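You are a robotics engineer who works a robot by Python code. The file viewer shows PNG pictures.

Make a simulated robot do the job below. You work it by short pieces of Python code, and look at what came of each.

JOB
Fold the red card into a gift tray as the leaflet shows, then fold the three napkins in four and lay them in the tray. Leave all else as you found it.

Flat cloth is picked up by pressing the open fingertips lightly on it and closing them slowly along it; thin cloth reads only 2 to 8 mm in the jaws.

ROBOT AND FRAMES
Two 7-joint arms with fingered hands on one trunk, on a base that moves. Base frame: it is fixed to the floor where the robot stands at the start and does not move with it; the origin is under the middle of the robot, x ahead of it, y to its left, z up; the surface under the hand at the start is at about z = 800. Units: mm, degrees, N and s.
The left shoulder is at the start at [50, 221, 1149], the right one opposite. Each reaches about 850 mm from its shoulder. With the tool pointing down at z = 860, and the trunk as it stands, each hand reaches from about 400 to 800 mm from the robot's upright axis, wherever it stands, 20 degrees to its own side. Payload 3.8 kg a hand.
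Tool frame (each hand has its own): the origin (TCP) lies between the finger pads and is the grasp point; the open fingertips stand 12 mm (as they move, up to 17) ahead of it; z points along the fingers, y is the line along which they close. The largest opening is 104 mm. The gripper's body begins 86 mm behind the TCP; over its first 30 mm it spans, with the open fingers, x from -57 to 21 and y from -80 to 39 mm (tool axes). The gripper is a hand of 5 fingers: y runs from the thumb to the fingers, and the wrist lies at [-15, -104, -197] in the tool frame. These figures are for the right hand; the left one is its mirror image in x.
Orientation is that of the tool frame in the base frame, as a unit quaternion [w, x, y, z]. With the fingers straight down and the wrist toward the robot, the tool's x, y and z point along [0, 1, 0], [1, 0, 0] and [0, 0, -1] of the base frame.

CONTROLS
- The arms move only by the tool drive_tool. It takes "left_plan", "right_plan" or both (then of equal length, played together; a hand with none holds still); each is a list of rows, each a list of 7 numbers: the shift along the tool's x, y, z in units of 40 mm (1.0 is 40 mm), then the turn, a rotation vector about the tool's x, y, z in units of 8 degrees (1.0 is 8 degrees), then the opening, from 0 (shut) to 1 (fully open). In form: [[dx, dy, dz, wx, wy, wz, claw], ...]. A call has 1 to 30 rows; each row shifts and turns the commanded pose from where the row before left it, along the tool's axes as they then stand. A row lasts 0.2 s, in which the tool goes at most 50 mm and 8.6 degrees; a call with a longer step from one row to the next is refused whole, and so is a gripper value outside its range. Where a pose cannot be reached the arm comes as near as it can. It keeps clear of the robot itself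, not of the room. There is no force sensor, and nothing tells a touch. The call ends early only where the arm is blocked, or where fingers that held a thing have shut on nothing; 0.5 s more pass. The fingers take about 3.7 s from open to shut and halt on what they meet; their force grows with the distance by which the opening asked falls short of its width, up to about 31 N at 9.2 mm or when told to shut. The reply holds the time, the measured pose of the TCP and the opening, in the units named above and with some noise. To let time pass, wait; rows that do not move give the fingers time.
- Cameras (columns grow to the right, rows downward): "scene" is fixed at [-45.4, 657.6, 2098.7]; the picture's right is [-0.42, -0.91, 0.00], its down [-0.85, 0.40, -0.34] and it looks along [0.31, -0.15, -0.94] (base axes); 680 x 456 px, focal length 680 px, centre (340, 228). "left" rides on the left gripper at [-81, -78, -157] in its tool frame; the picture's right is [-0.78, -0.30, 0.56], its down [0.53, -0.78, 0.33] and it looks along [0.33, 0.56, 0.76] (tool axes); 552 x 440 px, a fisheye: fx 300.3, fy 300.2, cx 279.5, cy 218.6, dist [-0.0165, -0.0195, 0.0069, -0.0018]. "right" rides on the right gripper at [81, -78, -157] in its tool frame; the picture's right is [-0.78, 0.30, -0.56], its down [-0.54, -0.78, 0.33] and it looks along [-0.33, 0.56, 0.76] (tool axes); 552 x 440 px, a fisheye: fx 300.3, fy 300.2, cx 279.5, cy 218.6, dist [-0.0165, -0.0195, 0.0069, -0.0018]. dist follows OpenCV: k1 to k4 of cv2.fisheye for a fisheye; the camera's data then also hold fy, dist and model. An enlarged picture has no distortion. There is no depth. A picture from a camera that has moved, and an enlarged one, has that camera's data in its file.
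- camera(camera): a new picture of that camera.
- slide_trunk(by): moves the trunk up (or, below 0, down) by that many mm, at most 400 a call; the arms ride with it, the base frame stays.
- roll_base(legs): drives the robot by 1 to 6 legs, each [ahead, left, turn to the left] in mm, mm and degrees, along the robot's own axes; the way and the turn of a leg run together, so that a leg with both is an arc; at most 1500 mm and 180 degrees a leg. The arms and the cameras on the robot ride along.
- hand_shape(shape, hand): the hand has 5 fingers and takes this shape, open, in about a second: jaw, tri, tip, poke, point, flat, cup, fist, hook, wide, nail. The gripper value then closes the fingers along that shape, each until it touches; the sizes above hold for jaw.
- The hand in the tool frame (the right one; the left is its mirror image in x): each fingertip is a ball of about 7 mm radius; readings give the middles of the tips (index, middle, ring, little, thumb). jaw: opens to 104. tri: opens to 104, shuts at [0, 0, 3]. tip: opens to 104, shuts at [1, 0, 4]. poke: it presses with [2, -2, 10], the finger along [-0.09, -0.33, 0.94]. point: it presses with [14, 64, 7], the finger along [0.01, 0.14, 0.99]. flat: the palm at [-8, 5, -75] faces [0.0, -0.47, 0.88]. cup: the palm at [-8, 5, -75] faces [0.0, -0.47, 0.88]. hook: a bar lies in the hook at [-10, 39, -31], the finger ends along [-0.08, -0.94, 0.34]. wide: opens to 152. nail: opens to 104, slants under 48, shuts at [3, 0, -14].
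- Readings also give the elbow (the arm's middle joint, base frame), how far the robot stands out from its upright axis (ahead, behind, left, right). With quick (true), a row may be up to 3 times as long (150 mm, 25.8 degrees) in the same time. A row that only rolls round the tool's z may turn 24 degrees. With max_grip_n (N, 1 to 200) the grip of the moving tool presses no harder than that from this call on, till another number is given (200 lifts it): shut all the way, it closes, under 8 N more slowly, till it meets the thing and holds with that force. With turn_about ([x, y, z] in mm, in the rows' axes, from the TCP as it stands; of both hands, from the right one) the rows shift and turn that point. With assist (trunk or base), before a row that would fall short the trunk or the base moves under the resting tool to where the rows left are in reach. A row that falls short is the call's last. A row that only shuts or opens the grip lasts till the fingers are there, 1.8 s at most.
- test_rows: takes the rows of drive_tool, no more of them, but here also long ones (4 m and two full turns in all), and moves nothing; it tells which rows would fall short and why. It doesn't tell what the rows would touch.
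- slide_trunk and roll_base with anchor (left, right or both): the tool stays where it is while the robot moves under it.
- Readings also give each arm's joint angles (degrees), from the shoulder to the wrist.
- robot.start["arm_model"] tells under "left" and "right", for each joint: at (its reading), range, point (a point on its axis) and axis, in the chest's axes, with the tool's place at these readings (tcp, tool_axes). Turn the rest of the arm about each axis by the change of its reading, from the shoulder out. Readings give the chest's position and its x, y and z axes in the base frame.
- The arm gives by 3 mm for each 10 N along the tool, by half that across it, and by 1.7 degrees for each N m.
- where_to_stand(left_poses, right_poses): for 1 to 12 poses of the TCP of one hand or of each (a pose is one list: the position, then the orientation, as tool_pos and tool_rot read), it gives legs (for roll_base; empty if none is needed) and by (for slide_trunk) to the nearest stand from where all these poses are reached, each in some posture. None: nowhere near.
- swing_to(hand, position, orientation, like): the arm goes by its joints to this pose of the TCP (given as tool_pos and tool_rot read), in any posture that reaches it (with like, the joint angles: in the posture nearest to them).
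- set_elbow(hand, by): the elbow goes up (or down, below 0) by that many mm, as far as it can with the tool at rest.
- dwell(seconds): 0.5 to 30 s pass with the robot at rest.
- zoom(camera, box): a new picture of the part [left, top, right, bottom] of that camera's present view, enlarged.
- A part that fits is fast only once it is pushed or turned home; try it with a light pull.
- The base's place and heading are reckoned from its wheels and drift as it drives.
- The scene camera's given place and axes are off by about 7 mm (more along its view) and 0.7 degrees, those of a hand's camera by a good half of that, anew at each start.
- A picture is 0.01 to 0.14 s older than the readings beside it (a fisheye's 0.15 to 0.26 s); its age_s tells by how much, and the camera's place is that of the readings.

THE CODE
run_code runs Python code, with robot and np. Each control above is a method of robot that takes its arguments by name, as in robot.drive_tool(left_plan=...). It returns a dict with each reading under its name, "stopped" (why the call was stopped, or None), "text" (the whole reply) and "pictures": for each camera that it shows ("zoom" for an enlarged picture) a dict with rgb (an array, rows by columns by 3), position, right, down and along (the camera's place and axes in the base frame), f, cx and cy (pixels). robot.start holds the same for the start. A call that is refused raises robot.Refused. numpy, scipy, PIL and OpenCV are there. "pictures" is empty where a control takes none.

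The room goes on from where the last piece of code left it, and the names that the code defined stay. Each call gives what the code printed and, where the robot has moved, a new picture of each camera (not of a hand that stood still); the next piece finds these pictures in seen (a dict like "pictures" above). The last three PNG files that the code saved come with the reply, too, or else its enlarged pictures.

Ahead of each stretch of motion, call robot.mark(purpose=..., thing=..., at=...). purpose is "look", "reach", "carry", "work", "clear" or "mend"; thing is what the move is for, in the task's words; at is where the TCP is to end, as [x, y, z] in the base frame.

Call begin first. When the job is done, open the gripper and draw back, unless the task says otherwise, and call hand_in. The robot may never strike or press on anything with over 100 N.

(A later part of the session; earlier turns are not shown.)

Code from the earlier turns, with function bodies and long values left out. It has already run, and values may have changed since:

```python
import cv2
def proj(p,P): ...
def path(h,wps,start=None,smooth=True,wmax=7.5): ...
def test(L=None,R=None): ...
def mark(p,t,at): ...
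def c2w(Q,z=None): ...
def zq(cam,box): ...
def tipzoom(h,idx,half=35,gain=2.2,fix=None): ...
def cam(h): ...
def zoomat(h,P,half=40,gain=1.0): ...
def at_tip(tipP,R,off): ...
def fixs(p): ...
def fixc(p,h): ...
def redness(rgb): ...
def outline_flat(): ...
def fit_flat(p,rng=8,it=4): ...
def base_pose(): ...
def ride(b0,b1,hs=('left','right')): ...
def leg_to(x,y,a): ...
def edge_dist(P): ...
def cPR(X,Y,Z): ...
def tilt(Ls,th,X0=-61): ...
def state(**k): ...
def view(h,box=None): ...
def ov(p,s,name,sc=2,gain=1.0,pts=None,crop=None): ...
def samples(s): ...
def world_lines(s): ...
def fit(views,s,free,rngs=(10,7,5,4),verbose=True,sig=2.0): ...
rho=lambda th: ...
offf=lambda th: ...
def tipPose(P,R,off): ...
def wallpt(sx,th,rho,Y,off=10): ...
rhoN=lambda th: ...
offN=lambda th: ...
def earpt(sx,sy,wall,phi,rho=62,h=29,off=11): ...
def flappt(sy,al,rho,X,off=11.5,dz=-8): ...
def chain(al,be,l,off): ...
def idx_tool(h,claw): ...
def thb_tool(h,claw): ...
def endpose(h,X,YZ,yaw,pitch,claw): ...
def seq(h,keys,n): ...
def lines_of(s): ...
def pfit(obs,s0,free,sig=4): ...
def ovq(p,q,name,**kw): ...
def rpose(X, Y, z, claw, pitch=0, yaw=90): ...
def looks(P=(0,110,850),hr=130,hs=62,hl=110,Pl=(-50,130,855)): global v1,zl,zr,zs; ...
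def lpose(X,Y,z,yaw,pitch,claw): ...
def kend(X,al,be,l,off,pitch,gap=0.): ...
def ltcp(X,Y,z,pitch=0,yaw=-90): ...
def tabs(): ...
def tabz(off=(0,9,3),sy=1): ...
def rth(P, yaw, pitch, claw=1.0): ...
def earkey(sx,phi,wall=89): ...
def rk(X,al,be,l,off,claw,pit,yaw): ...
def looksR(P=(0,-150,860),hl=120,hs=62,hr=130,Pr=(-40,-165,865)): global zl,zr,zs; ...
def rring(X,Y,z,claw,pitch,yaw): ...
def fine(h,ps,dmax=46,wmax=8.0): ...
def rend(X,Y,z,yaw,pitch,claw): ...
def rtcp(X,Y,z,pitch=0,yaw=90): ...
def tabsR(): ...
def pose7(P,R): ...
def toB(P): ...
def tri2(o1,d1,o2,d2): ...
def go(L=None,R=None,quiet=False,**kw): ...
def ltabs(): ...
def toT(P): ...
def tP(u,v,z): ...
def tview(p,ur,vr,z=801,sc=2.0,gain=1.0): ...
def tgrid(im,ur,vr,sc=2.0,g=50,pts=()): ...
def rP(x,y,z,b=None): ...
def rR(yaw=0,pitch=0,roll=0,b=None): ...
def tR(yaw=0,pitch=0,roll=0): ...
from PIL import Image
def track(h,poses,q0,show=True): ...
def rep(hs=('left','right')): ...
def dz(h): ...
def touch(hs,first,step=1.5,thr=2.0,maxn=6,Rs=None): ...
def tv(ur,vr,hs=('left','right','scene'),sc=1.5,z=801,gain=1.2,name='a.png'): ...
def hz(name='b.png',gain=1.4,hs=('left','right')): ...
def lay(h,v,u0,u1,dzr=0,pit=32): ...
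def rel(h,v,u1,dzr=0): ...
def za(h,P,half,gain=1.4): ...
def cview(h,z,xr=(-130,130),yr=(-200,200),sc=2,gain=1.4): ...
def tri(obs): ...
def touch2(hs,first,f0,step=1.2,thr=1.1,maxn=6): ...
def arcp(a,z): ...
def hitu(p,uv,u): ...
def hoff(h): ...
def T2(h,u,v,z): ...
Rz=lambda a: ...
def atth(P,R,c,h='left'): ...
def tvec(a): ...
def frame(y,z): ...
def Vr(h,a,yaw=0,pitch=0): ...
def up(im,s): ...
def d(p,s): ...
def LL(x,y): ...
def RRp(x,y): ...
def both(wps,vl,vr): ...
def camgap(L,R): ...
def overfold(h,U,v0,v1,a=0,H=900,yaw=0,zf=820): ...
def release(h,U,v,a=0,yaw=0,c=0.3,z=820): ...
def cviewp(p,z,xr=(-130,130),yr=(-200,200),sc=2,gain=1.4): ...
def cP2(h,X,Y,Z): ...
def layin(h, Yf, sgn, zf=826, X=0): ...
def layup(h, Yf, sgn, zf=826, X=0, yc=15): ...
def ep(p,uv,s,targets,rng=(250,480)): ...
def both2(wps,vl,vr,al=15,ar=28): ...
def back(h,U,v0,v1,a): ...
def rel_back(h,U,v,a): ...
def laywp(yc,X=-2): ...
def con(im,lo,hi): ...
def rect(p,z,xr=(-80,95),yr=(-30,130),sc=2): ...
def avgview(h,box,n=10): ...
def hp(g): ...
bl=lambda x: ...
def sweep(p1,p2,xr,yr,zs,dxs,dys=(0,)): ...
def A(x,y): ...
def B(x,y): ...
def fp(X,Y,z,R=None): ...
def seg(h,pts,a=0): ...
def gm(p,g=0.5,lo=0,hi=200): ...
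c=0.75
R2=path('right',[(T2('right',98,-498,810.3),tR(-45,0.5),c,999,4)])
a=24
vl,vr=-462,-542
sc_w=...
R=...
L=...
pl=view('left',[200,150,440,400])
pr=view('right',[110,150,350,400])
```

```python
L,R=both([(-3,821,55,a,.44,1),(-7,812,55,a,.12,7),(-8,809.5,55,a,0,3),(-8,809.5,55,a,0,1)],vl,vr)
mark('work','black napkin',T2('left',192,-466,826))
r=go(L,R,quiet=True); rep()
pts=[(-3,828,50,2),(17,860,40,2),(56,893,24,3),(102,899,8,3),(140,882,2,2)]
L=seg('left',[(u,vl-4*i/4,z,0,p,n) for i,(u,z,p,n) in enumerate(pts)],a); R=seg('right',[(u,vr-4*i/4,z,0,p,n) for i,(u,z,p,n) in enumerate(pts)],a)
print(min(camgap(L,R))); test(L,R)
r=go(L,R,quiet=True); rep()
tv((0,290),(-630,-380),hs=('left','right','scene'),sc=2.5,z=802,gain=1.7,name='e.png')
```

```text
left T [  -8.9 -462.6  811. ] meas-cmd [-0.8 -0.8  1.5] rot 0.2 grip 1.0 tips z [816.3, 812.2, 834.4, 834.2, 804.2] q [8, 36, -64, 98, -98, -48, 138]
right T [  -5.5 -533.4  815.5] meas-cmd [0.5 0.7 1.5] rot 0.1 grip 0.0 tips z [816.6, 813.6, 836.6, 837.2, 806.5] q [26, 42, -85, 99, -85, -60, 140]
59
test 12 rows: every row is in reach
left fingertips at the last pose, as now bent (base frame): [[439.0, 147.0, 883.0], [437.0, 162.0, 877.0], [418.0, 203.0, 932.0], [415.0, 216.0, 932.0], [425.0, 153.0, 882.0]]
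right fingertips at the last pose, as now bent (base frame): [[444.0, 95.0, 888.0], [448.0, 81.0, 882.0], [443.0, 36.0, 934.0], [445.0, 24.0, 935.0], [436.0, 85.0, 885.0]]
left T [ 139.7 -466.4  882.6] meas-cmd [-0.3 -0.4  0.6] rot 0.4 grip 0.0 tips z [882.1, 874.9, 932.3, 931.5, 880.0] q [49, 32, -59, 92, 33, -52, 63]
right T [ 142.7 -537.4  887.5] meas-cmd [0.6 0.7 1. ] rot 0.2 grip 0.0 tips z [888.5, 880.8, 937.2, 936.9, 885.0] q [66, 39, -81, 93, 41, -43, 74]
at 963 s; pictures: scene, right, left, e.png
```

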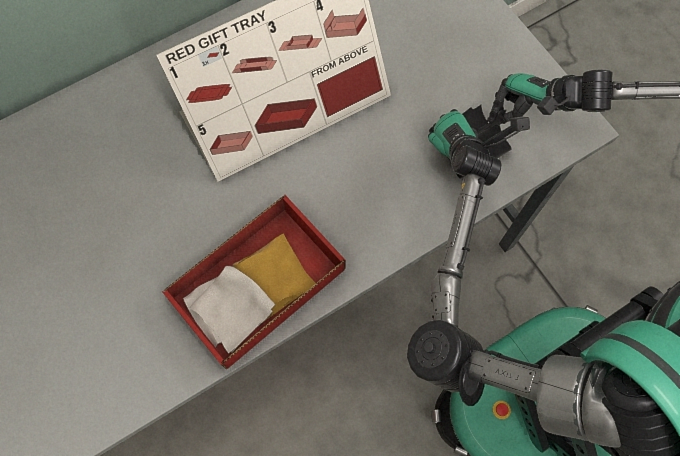

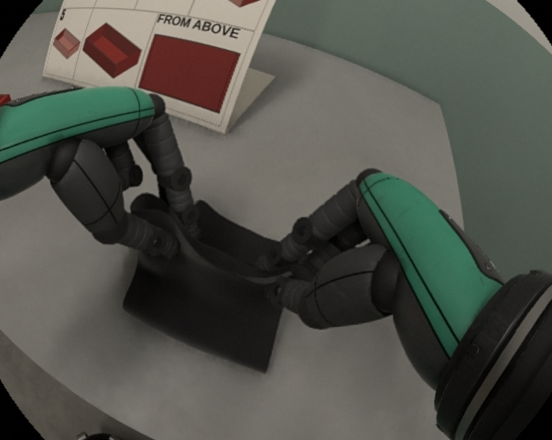

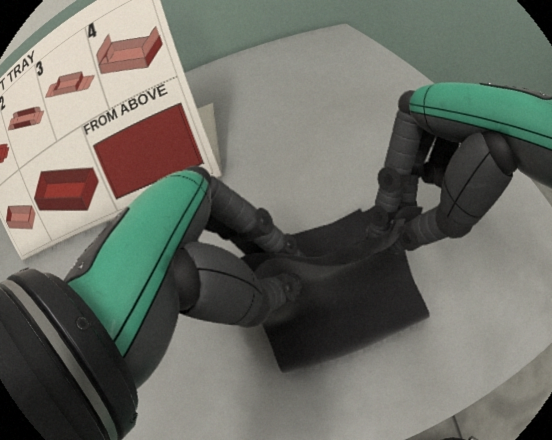

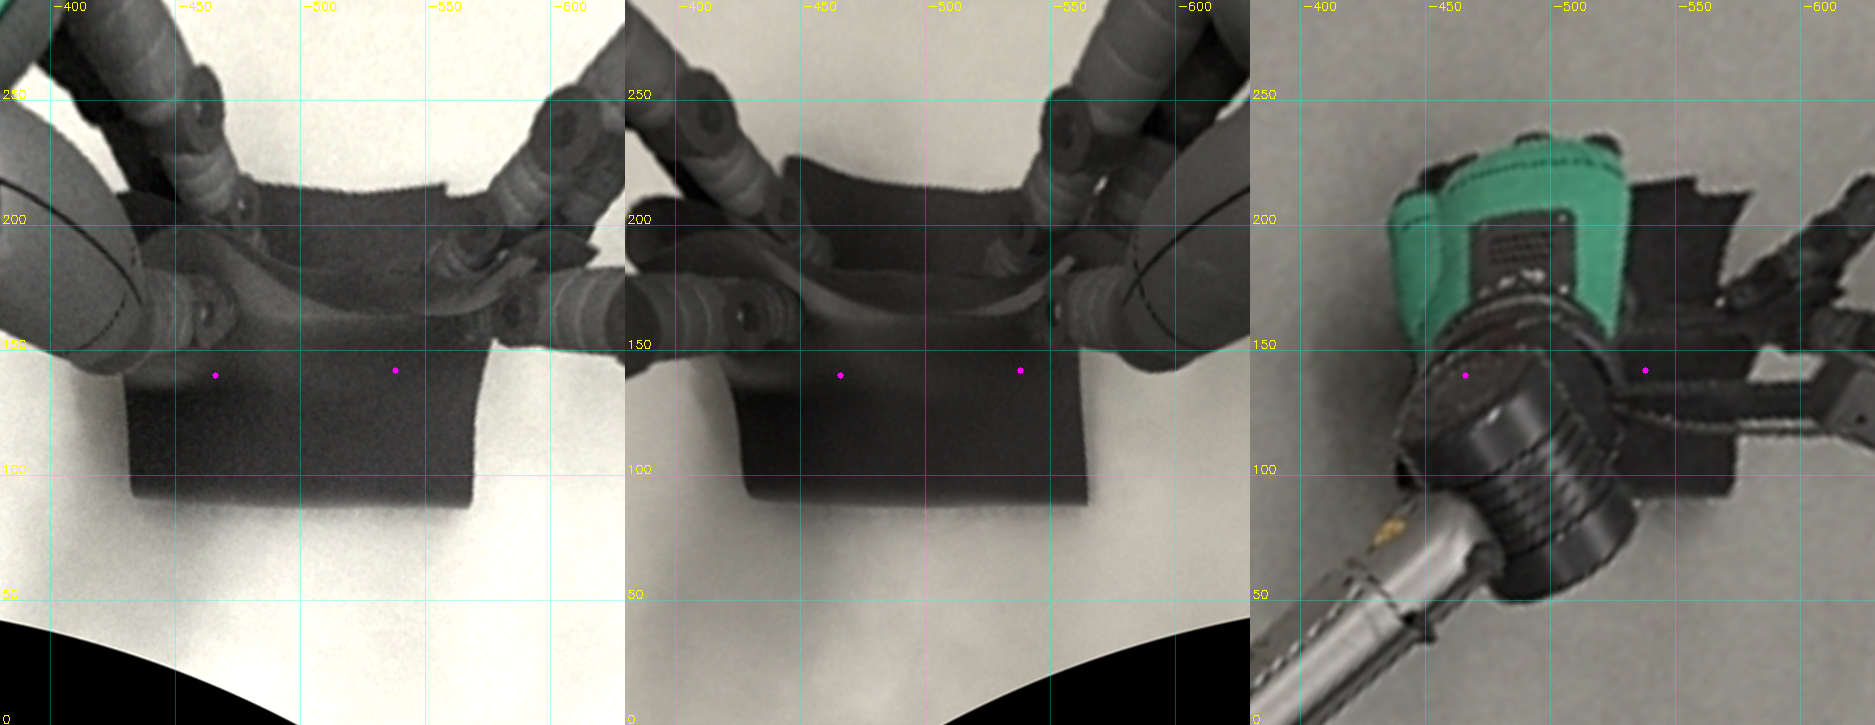

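```python
L=seg('left',[(170,-467,852,-1.5,-3,2),(188,-468,828,-2,-7,3)],a); R=seg('right',[(168,-547,852,-1.5,-3,2),(185,-548,827,-2,-7,3)],a)
print(min(camgap(L,R)))
r=go(L,R,quiet=True); rep()
tv((0,290),(-630,-380),hs=('left','right','scene'),sc=2.5,z=802,gain=1.7,name='e.png')
pl=view('left',[200,150,460,420]); pr=view('right',[90,150,350,420])
Image.fromarray(np.hstack([cv2.resize(gm(p,0.6,5,140),(800,800)) for p in (pl,pr)])).save('c.png')
```

```text
59
left T [ 187.5 -468.5  829.2] meas-cmd [-0.5 -0.6  1.2] rot 0.5 grip 0.0 tips z [828.0, 821.8, 879.2, 878.6, 827.6] q [55, 20, -60, 64, 50, -48, 45]
right T [ 187.8 -539.5  832.9] meas-cmd [0.7 0.6 1.4] rot 0.1 grip 0.0 tips z [833.5, 826.4, 883.1, 882.7, 831.5] q [68, 26, -84, 67, 61, -40, 58]
at 965 s; pictures: scene, right, left, e.png, c.png
```

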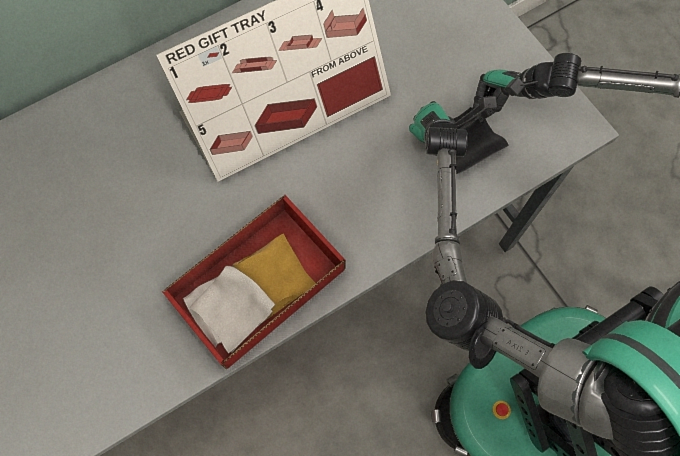

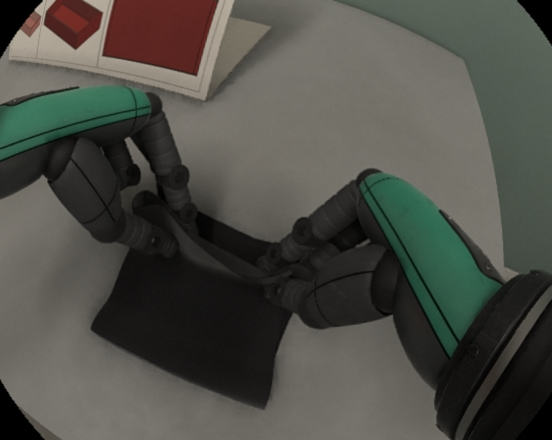

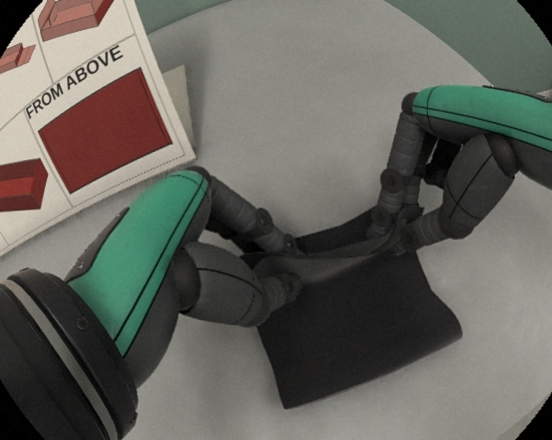

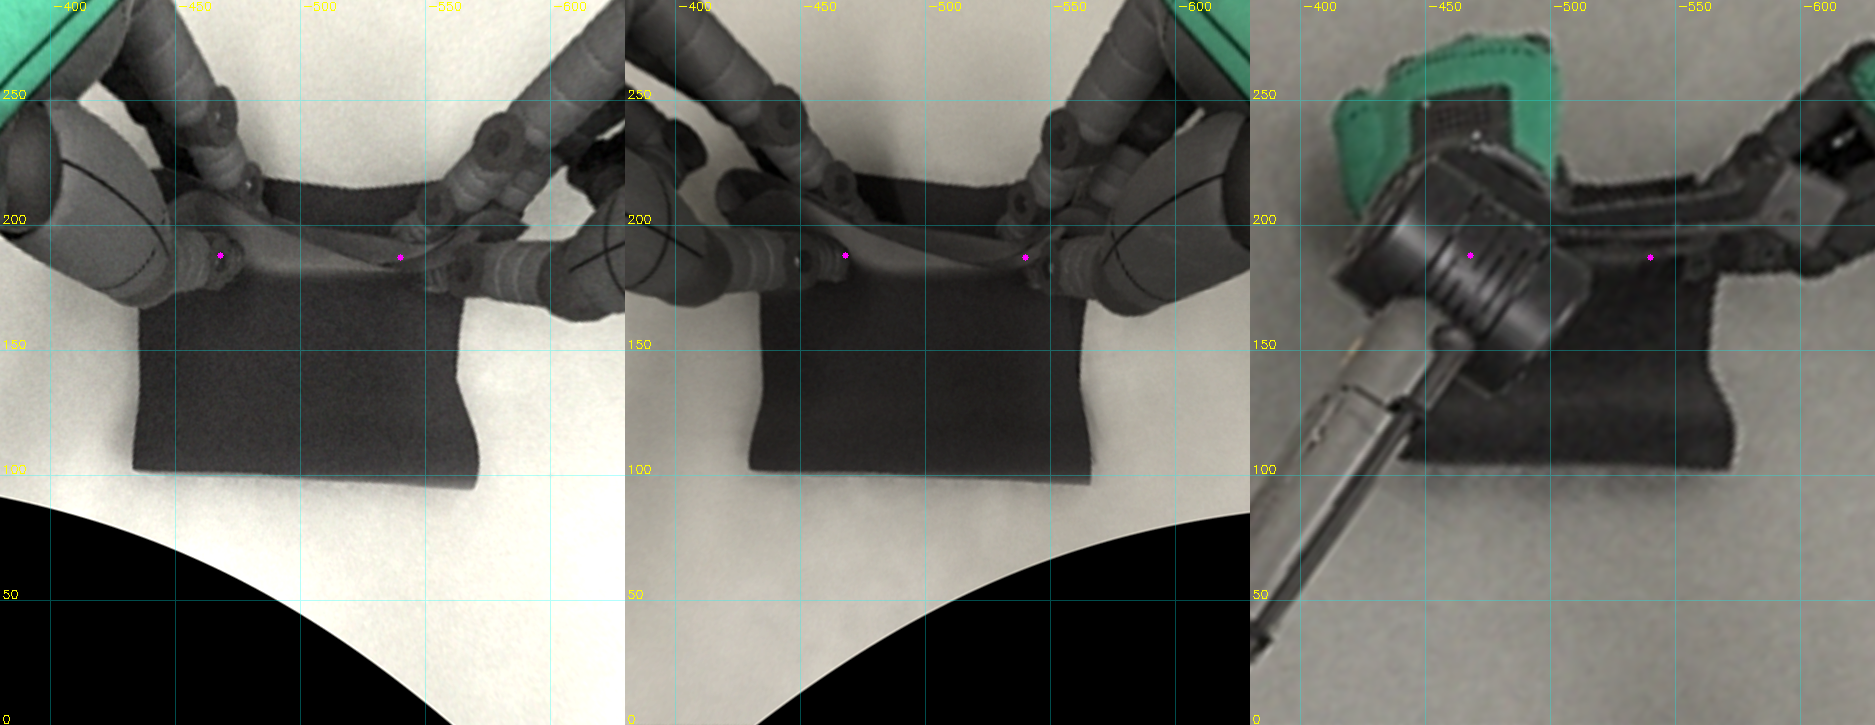

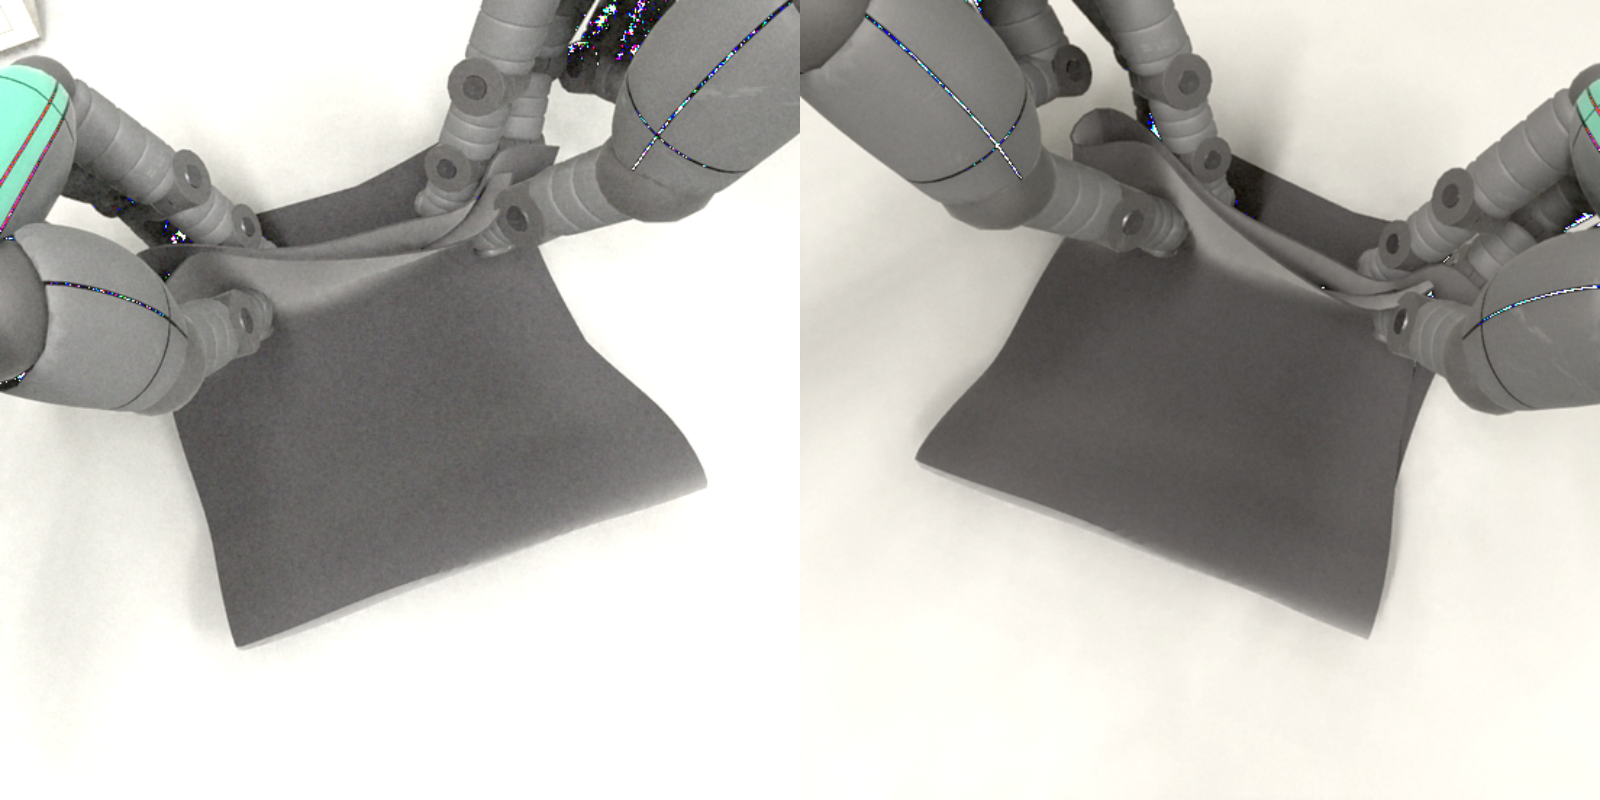

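```python
L=release('left',188,-468,a=a,yaw=-2,z=828); R=release('right',185,-548,a=a,yaw=-2,z=827)
print(min(camgap(L,R)))
mark('clear','black napkin',L[-1][0])
r=go(L,R,quiet=True); rep()
tv((0,290),(-630,-380),hs=('left','right','scene'),sc=2.5,z=804,gain=1.7,name='e.png')
def gm(p,g=0.5,lo=0,hi=200): return (255*np.clip((p['rgb'].astype(float)-lo)/(hi-lo),0,1)**g).astype(np.uint8)
pl=avgview('left',[230,210,470,440],2); pr=avgview('right',[80,210,320,440],2)
Image.fromarray(np.hstack([cv2.resize(gm(p,0.6,5,120),(800,800)) for p in (pl,pr)])).save('c.png')
```

```text
59
left T [ 202.2 -467.5  879.5] meas-cmd [-0.9  0.4  1.5] rot 0.2 grip 40.6 tips z [879.5, 872.5, 920.8, 921.7, 877.1] q [57, 23, -60, 72, 46, -48, 49]
right T [ 202.6 -541.   882.5] meas-cmd [ 0.7 -0.9  1. ] rot 0.1 grip 39.9 tips z [882.4, 875.9, 923.9, 924.0, 880.1] q [70, 30, -82, 74, 52, -40, 64]
at 967 s; pictures: scene, right, left, e.png, c.png
```

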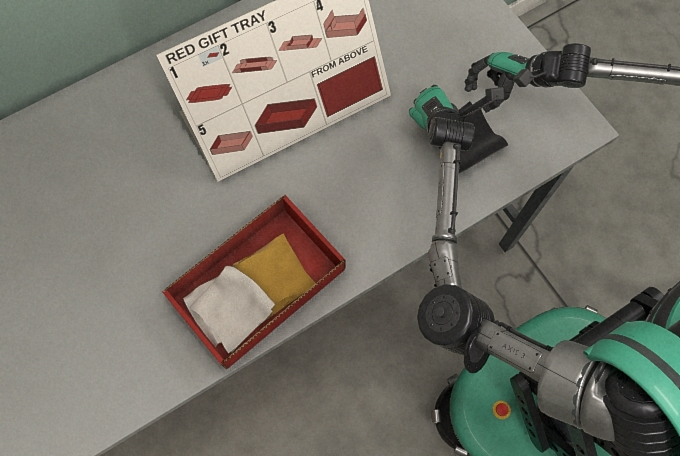

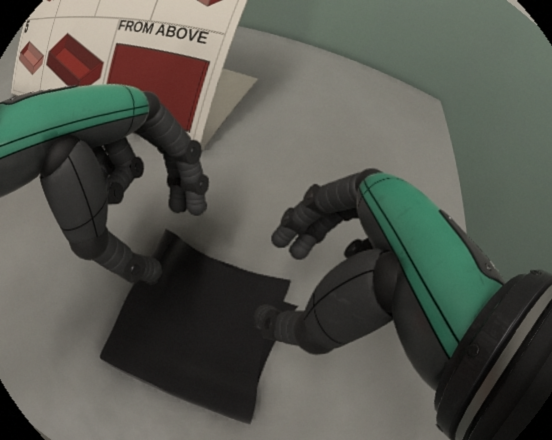

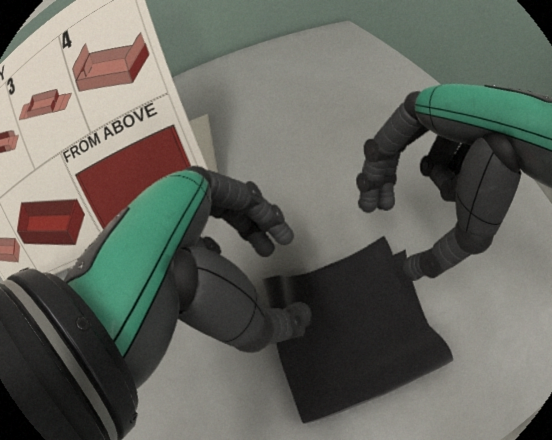

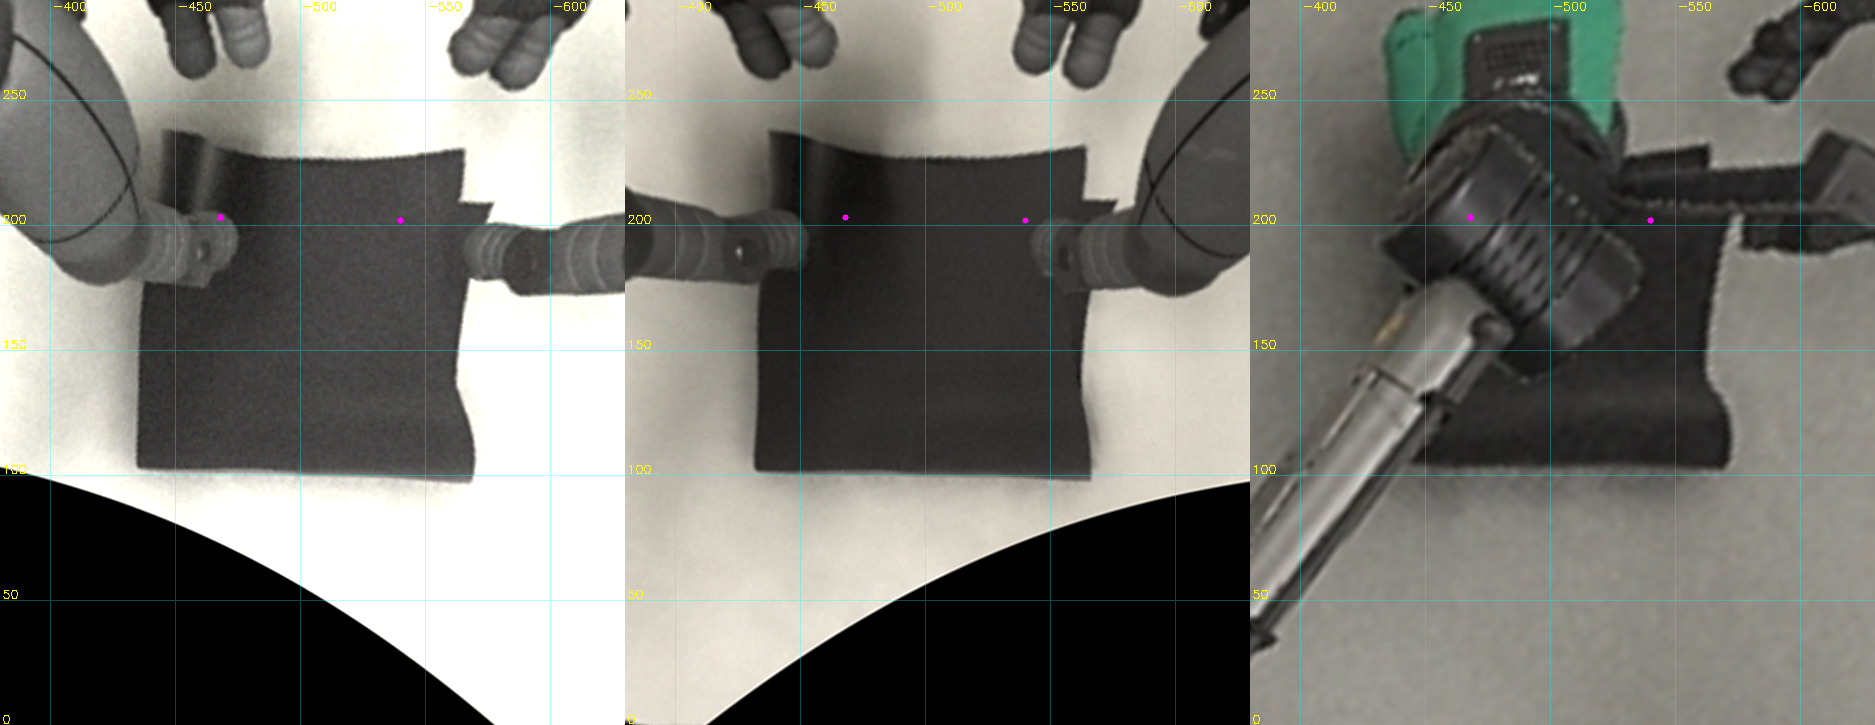

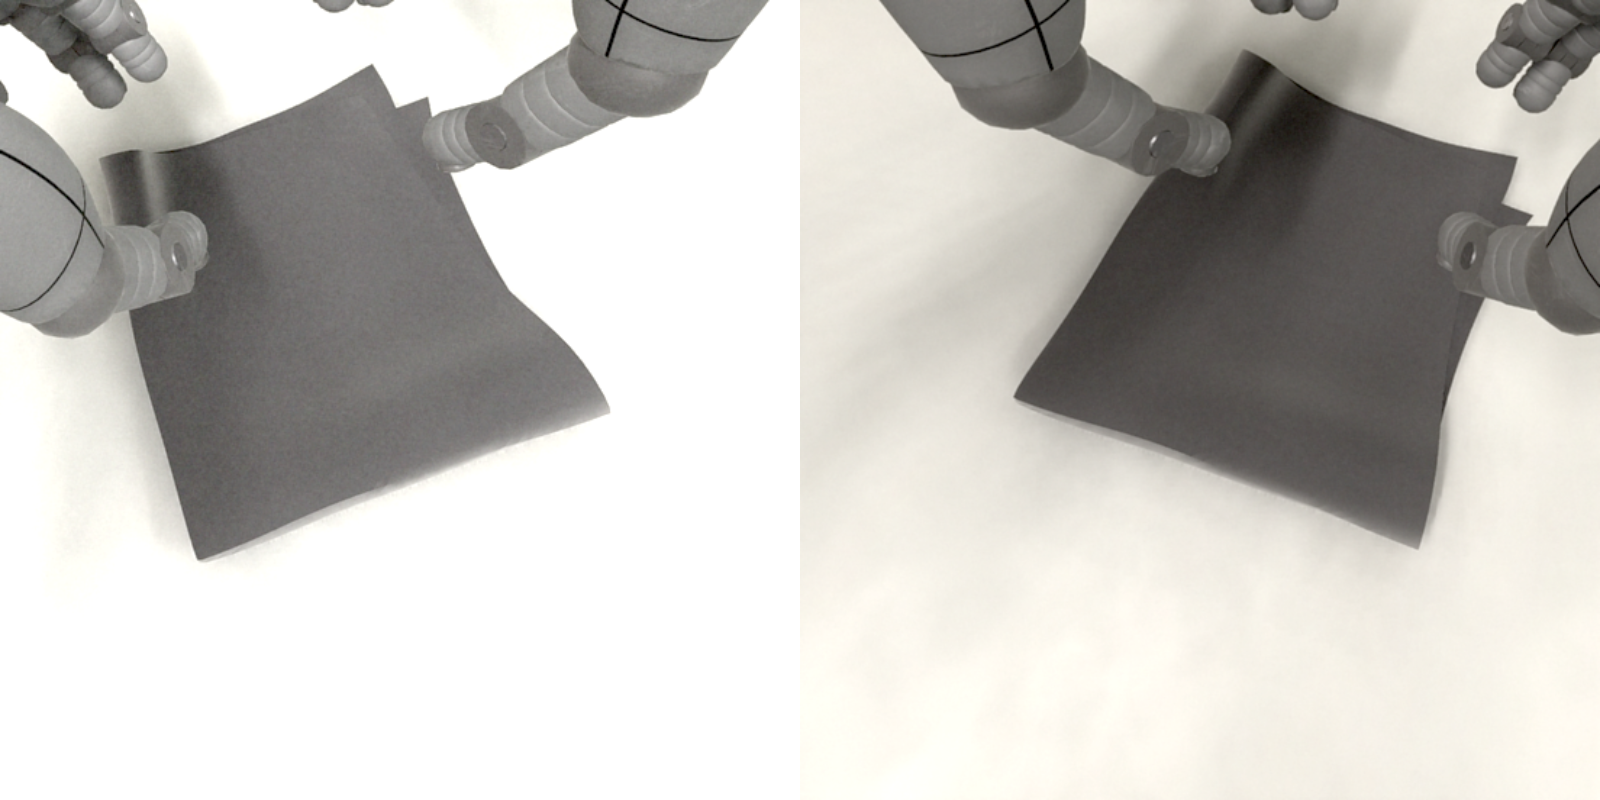

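```python
c=0.5
L=path('left',[(T2('left',170,-395,900),Vr('left',12,-10,2),0.5,999,2),(T2('left',70,-255,940),tR(-32,5),0.5,999,5),(T2('left',0,-180,950),tR(-45,8),0.5,999,4)])
R=path('right',[(T2('right',198,-542,872),Vr('right',18,-2,0),0.45,999,2),(T2('right',182,-504,836),tR(-1,0.5),c,999,4),(T2('right',181,-502,811.0),tR(-1,0.5),c,999,3),(T2('right',178,-502,811.0),tR(-1,0.5),c,999,1),(T2('right',130,-502,811.0),tR(-0.5,0.5),c,999,4)])
print(camgap(L,R)); test(L,R)
mark('work','black napkin',T2('right',46,-502,811))
r=go(L,R,quiet=True); rep()
tv((-60,230),(-630,-380),hs=('left','right','scene'),sc=2.5,z=804,gain=1.7,name='e.png')
```

```text
[77, 96, 120, 143, 170, 200, 237, 274, 307, 335, 358, 352, 344, 334]
test 14 rows: every row is in reach
left fingertips at the last pose, as now bent (base frame): [[270.0, 394.0, 951.0], [280.0, 409.0, 951.0], [255.0, 447.0, 1006.0], [261.0, 457.0, 1012.0], [231.0, 436.0, 945.0]]
right fingertips at the last pose, as now bent (base frame): [[456.0, 139.0, 813.0], [458.0, 123.0, 813.0], [425.0, 101.0, 873.0], [424.0, 89.0, 879.0], [401.0, 123.0, 814.0]]
left T [-8.000e-01 -1.801e+02  9.517e+02] meas-cmd [-0.8 -0.2  1.7] rot 0.2 grip 50.8 tips z [952.4, 952.7, 1006.2, 1012.4, 944.5] q [44, 94, -58, 116, 113, -33, -39]
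right T [ 132.4 -494.   817.4] meas-cmd [0.4 0.  1.9] rot 0.3 grip 51.4 tips z [813.6, 813.2, 873.7, 879.2, 813.9] q [70, 18, -94, 78, 32, -62, 78]
at 971 s; pictures: scene, right, left, e.png
```

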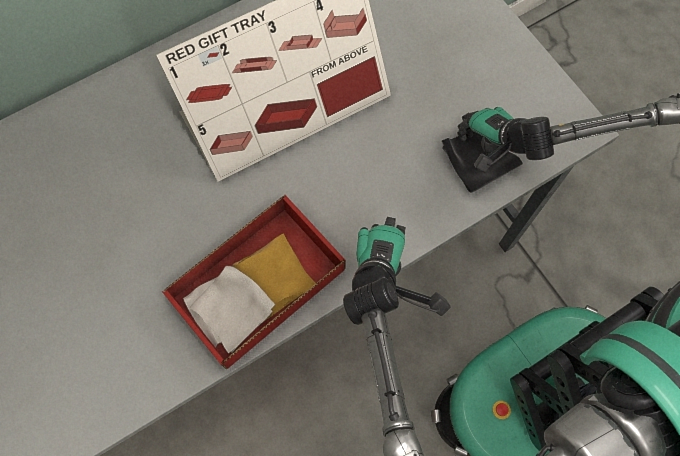

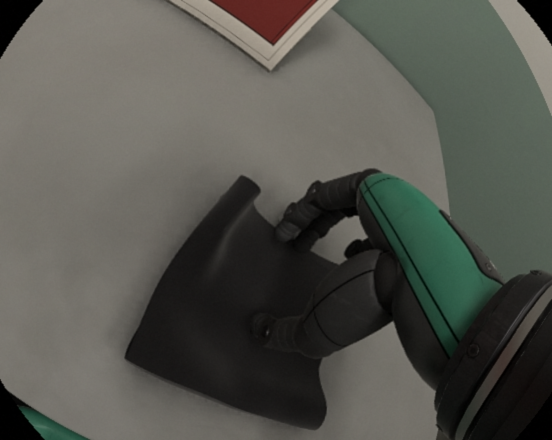

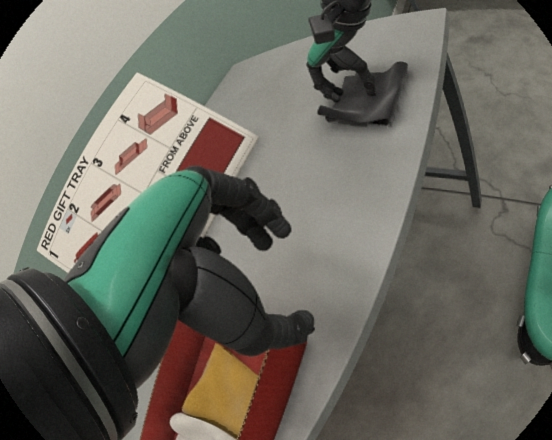

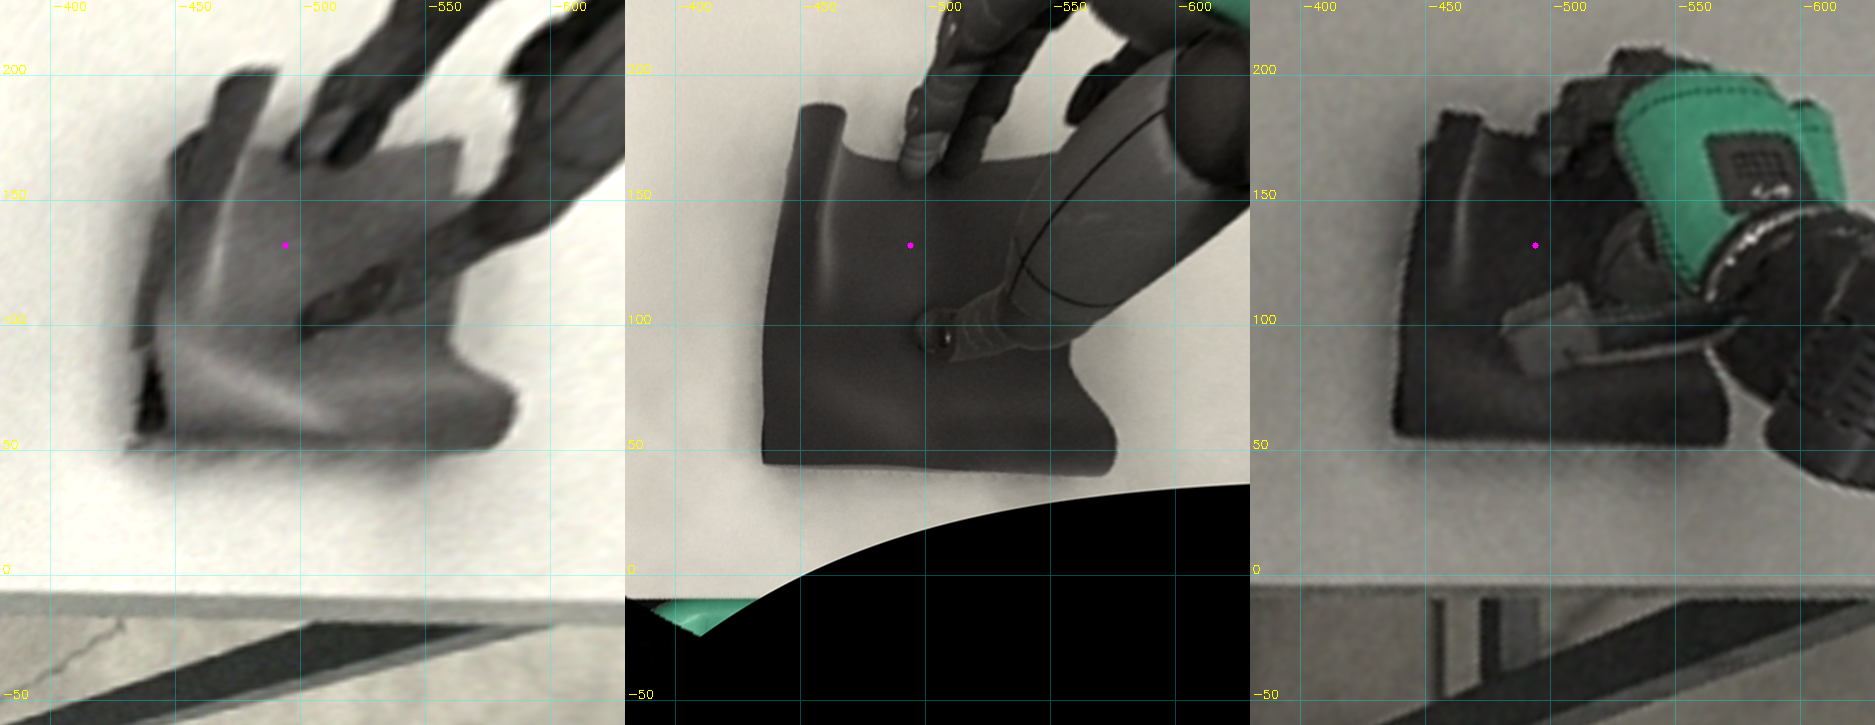

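```python
R=path('right',[(T2('right',47,-502,811.2),tR(0,0.5),c,999,6)])
r=go(None,R,quiet=True); rep(('right',))
tv((-80,170),(-630,-380),hs=('left','right','scene'),sc=2.5,z=806,gain=1.7,name='e.png')
p=view('left'); uv=proj(p,np.array([tP(20,-500,810)]))[0]
pl=avgview('left',[int(uv[0]-50),int(uv[1]-50),int(uv[0]+50),int(uv[1]+50)],3)
Image.fromarray(gm(pl,0.7,10,170)).resize((900,900),Image.BICUBIC).save('c.png')
```

```text
right T [  49.4 -494.4  817. ] meas-cmd [ 0.4 -0.3  1.3] rot 0.3 grip 52.1 tips z [813.4, 812.8, 873.3, 878.7, 813.4] q [68, 26, -97, 98, 25, -71, 88]
at 972 s; pictures: scene, right, e.png, c.png
```

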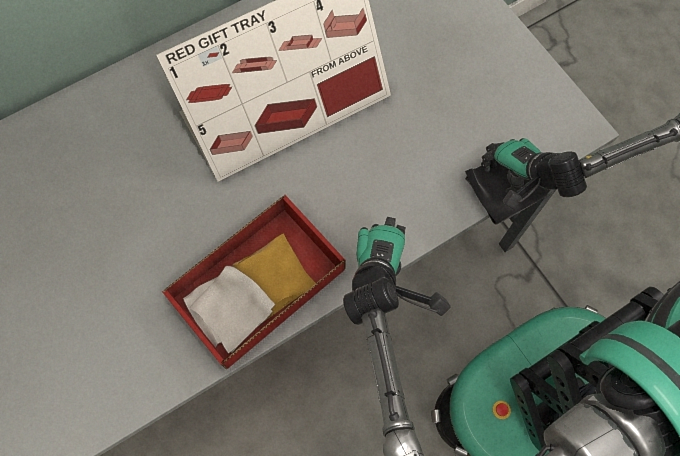

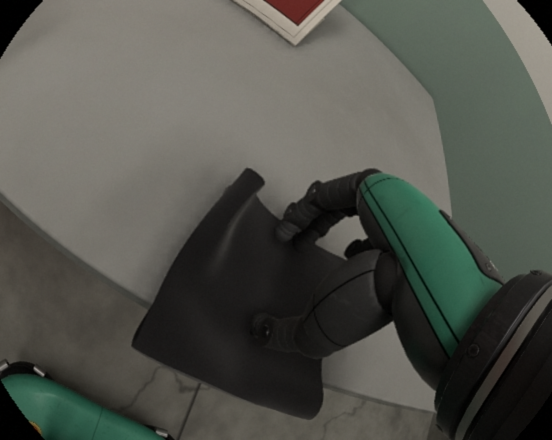

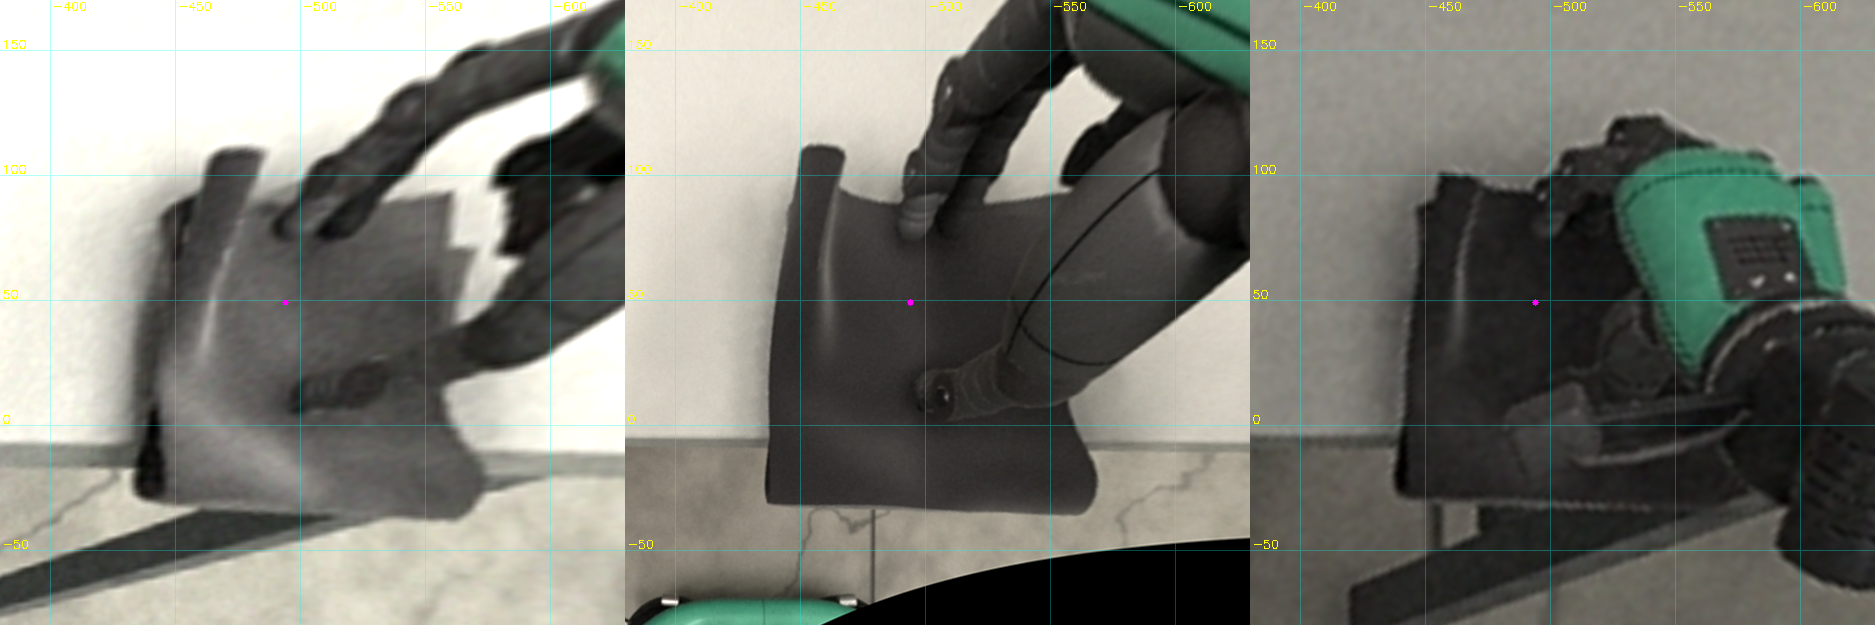

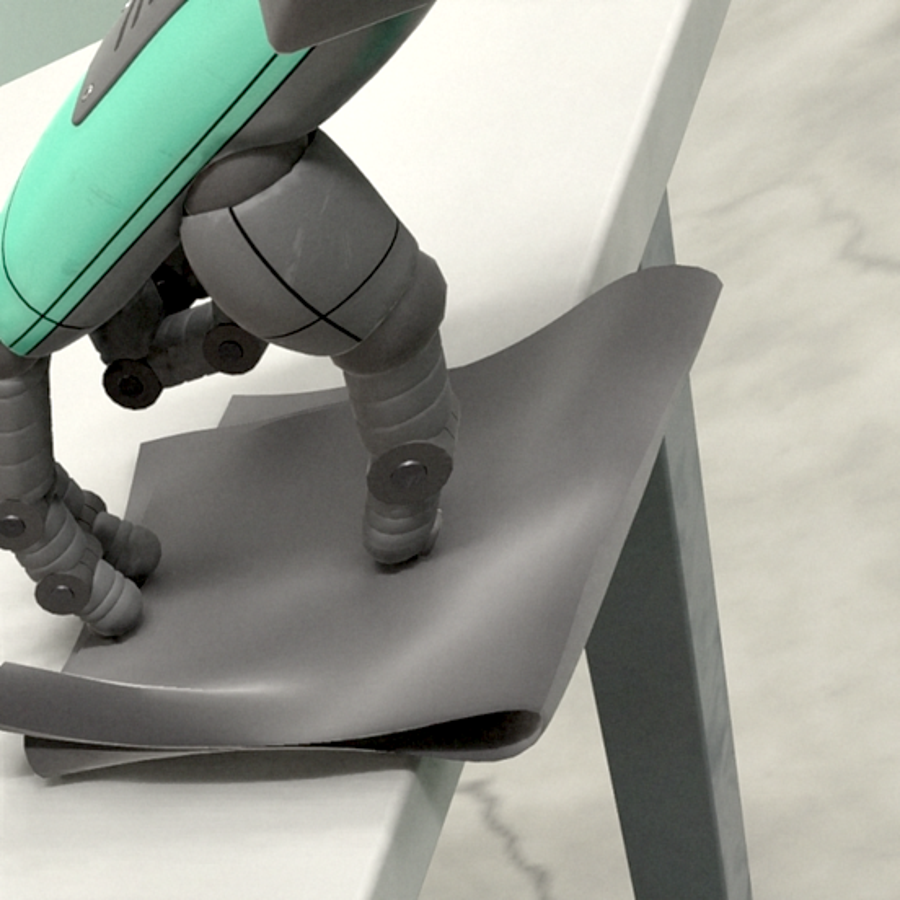

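```python
v=-501
R=path('right',[(T2('right',u,v,z),tR(0,p),c_,999,n) for u,z,p,c_,n in [(47,834,3,.5,2),(8,868,25,.55,3),(-48,850,48,.55,4),(-57,821,55,.55,2),(-28,812,55,.55,2),(5,811,55,.55,3),(4,819,55,.5,2)]])
print([tuple(np.round(toT(P+Q@np.array([0,-13-52*c_,3]))).astype(int)[[0,2]].tolist()) for P,Q,c_ in R]); test(None,R)
mark('reach','black napkin',R[-1][0])
r=go(None,R,quiet=True); rep(('right',))
p=view('left'); uv=proj(p,np.array([tP(10,-500,810)]))[0]
pl=avgview('left',[int(uv[0]-50),int(uv[1]-50),int(uv[0]+50),int(uv[1]+50)],3); pr=view('right',[110,150,350,400])
Image.fromarray(np.hstack([cv2.resize(gm(p,0.7,5,170),(850,850)) for p in (pl,pr)])).save('c.png')
```

```text
[(10, 823), (10, 834), (3, 842), (-12, 851), (-26, 852), (-39, 847), (-53, 840), (-65, 831), (-72, 822), (-76, 806), (-76, 790), (-65, 784), (-47, 781), (-33, 780), (-20, 780), (-14, 780), (-14, 783), (-14, 790)]
test 18 rows: every row is in reach
right fingertips at the last pose, as now bent (base frame): [[325.0, 122.0, 850.0], [328.0, 104.0, 850.0], [258.0, 78.0, 852.0], [254.0, 65.0, 853.0], [287.0, 108.0, 796.0]]
right T [   7.  -493.1  825.2] meas-cmd [1.  0.  1.7] rot 0.3 grip 51.8 tips z [850.3, 850.1, 851.2, 854.4, 795.9] q [47, 22, -109, 95, -53, -94, 115]
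at 976 s; pictures: scene, right, c.png
```

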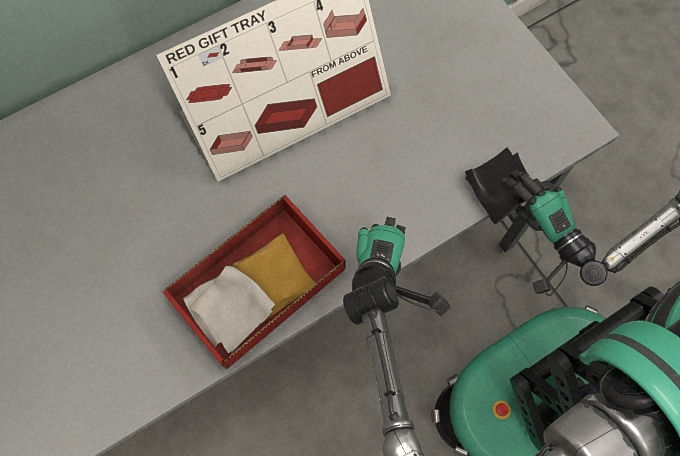

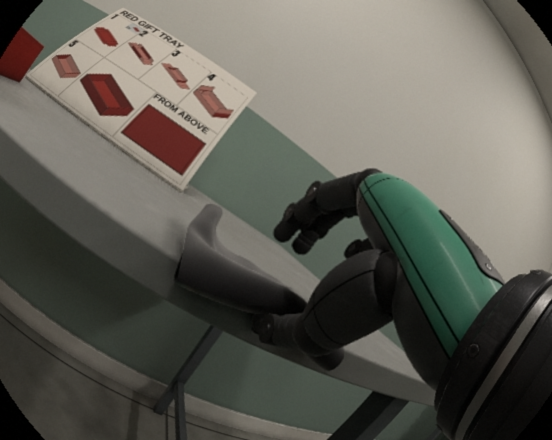

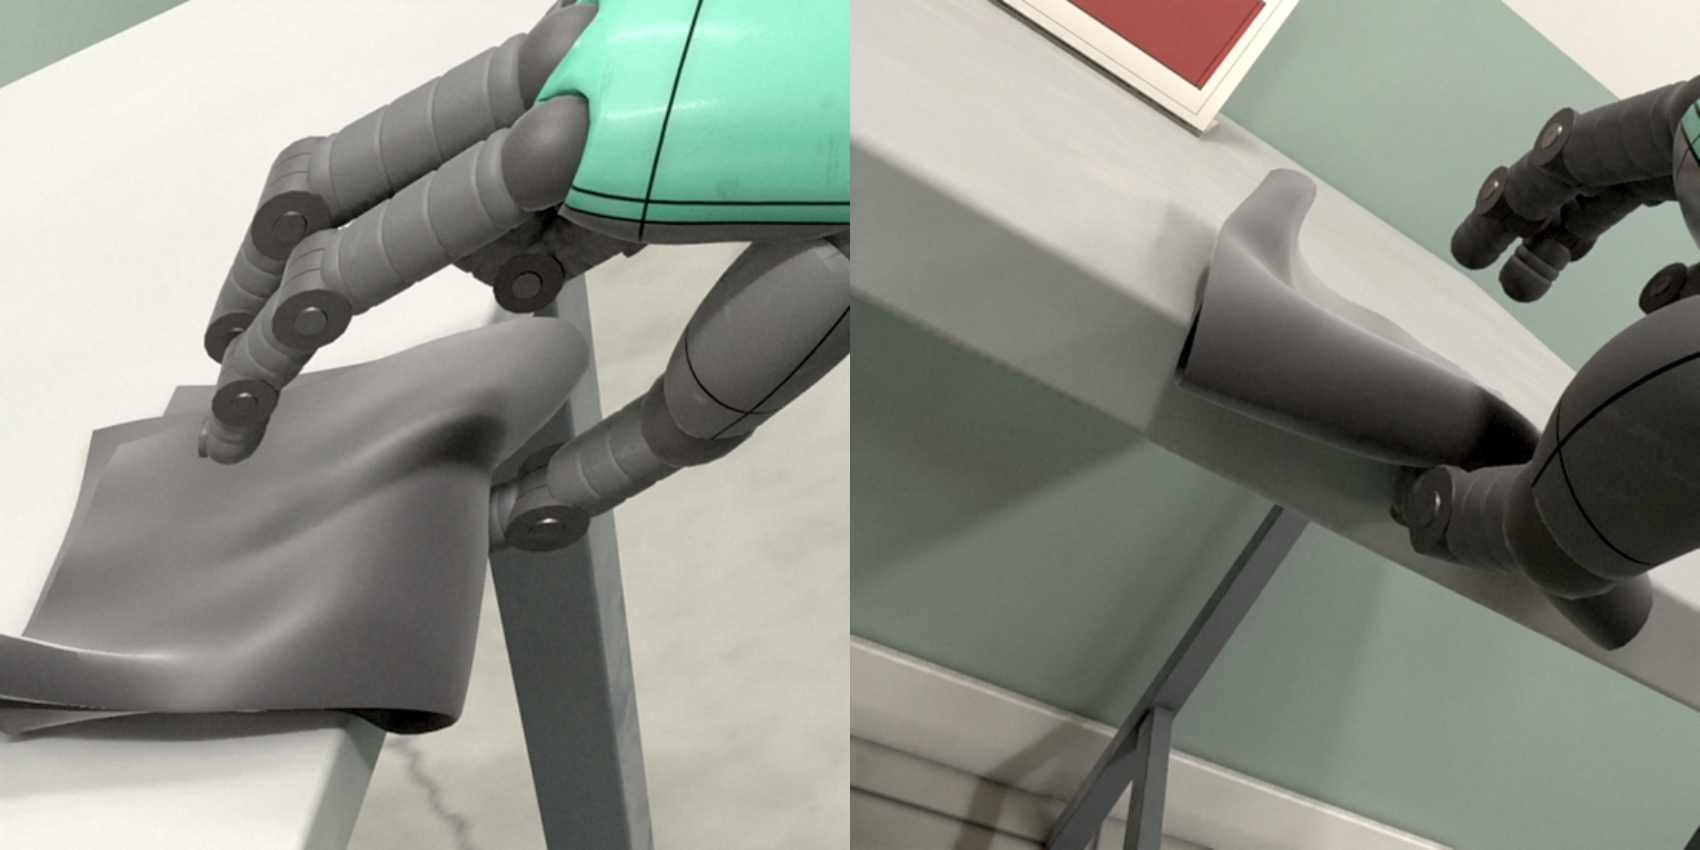

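```python
R=path('right',[(T2('right',u,v,z),tR(0,p),c_,999,n) for u,z,p,c_,n in [(2,823,55,.44,1),(-5,814,55,.14,6),(-6.5,812,55,0,3),(-6.5,812,55,0,1),(-11,818,55,0,1),(-8,842,49,0,2)]])
mark('carry','black napkin',R[-1][0])
r=go(None,R,quiet=True); rep(('right',))
p=view('left'); uv=proj(p,np.array([tP(10,-500,820)]))[0]
pl=avgview('left',[int(uv[0]-50),int(uv[1]-50),int(uv[0]+50),int(uv[1]+50)],3); pr=view('right',[110,150,380,420])
Image.fromarray(np.hstack([cv2.resize(gm(p,0.7,5,170),(850,850)) for p in (pl,pr)])).save('c.png')
```

```text
right T [  -4.6 -493.2  847.8] meas-cmd [1.4 0.  1.3] rot 0.2 grip 4.5 tips z [851.4, 851.4, 884.6, 887.4, 838.8] q [49, 25, -108, 105, -46, -94, 109]
at 980 s; pictures: scene, right, c.png
```

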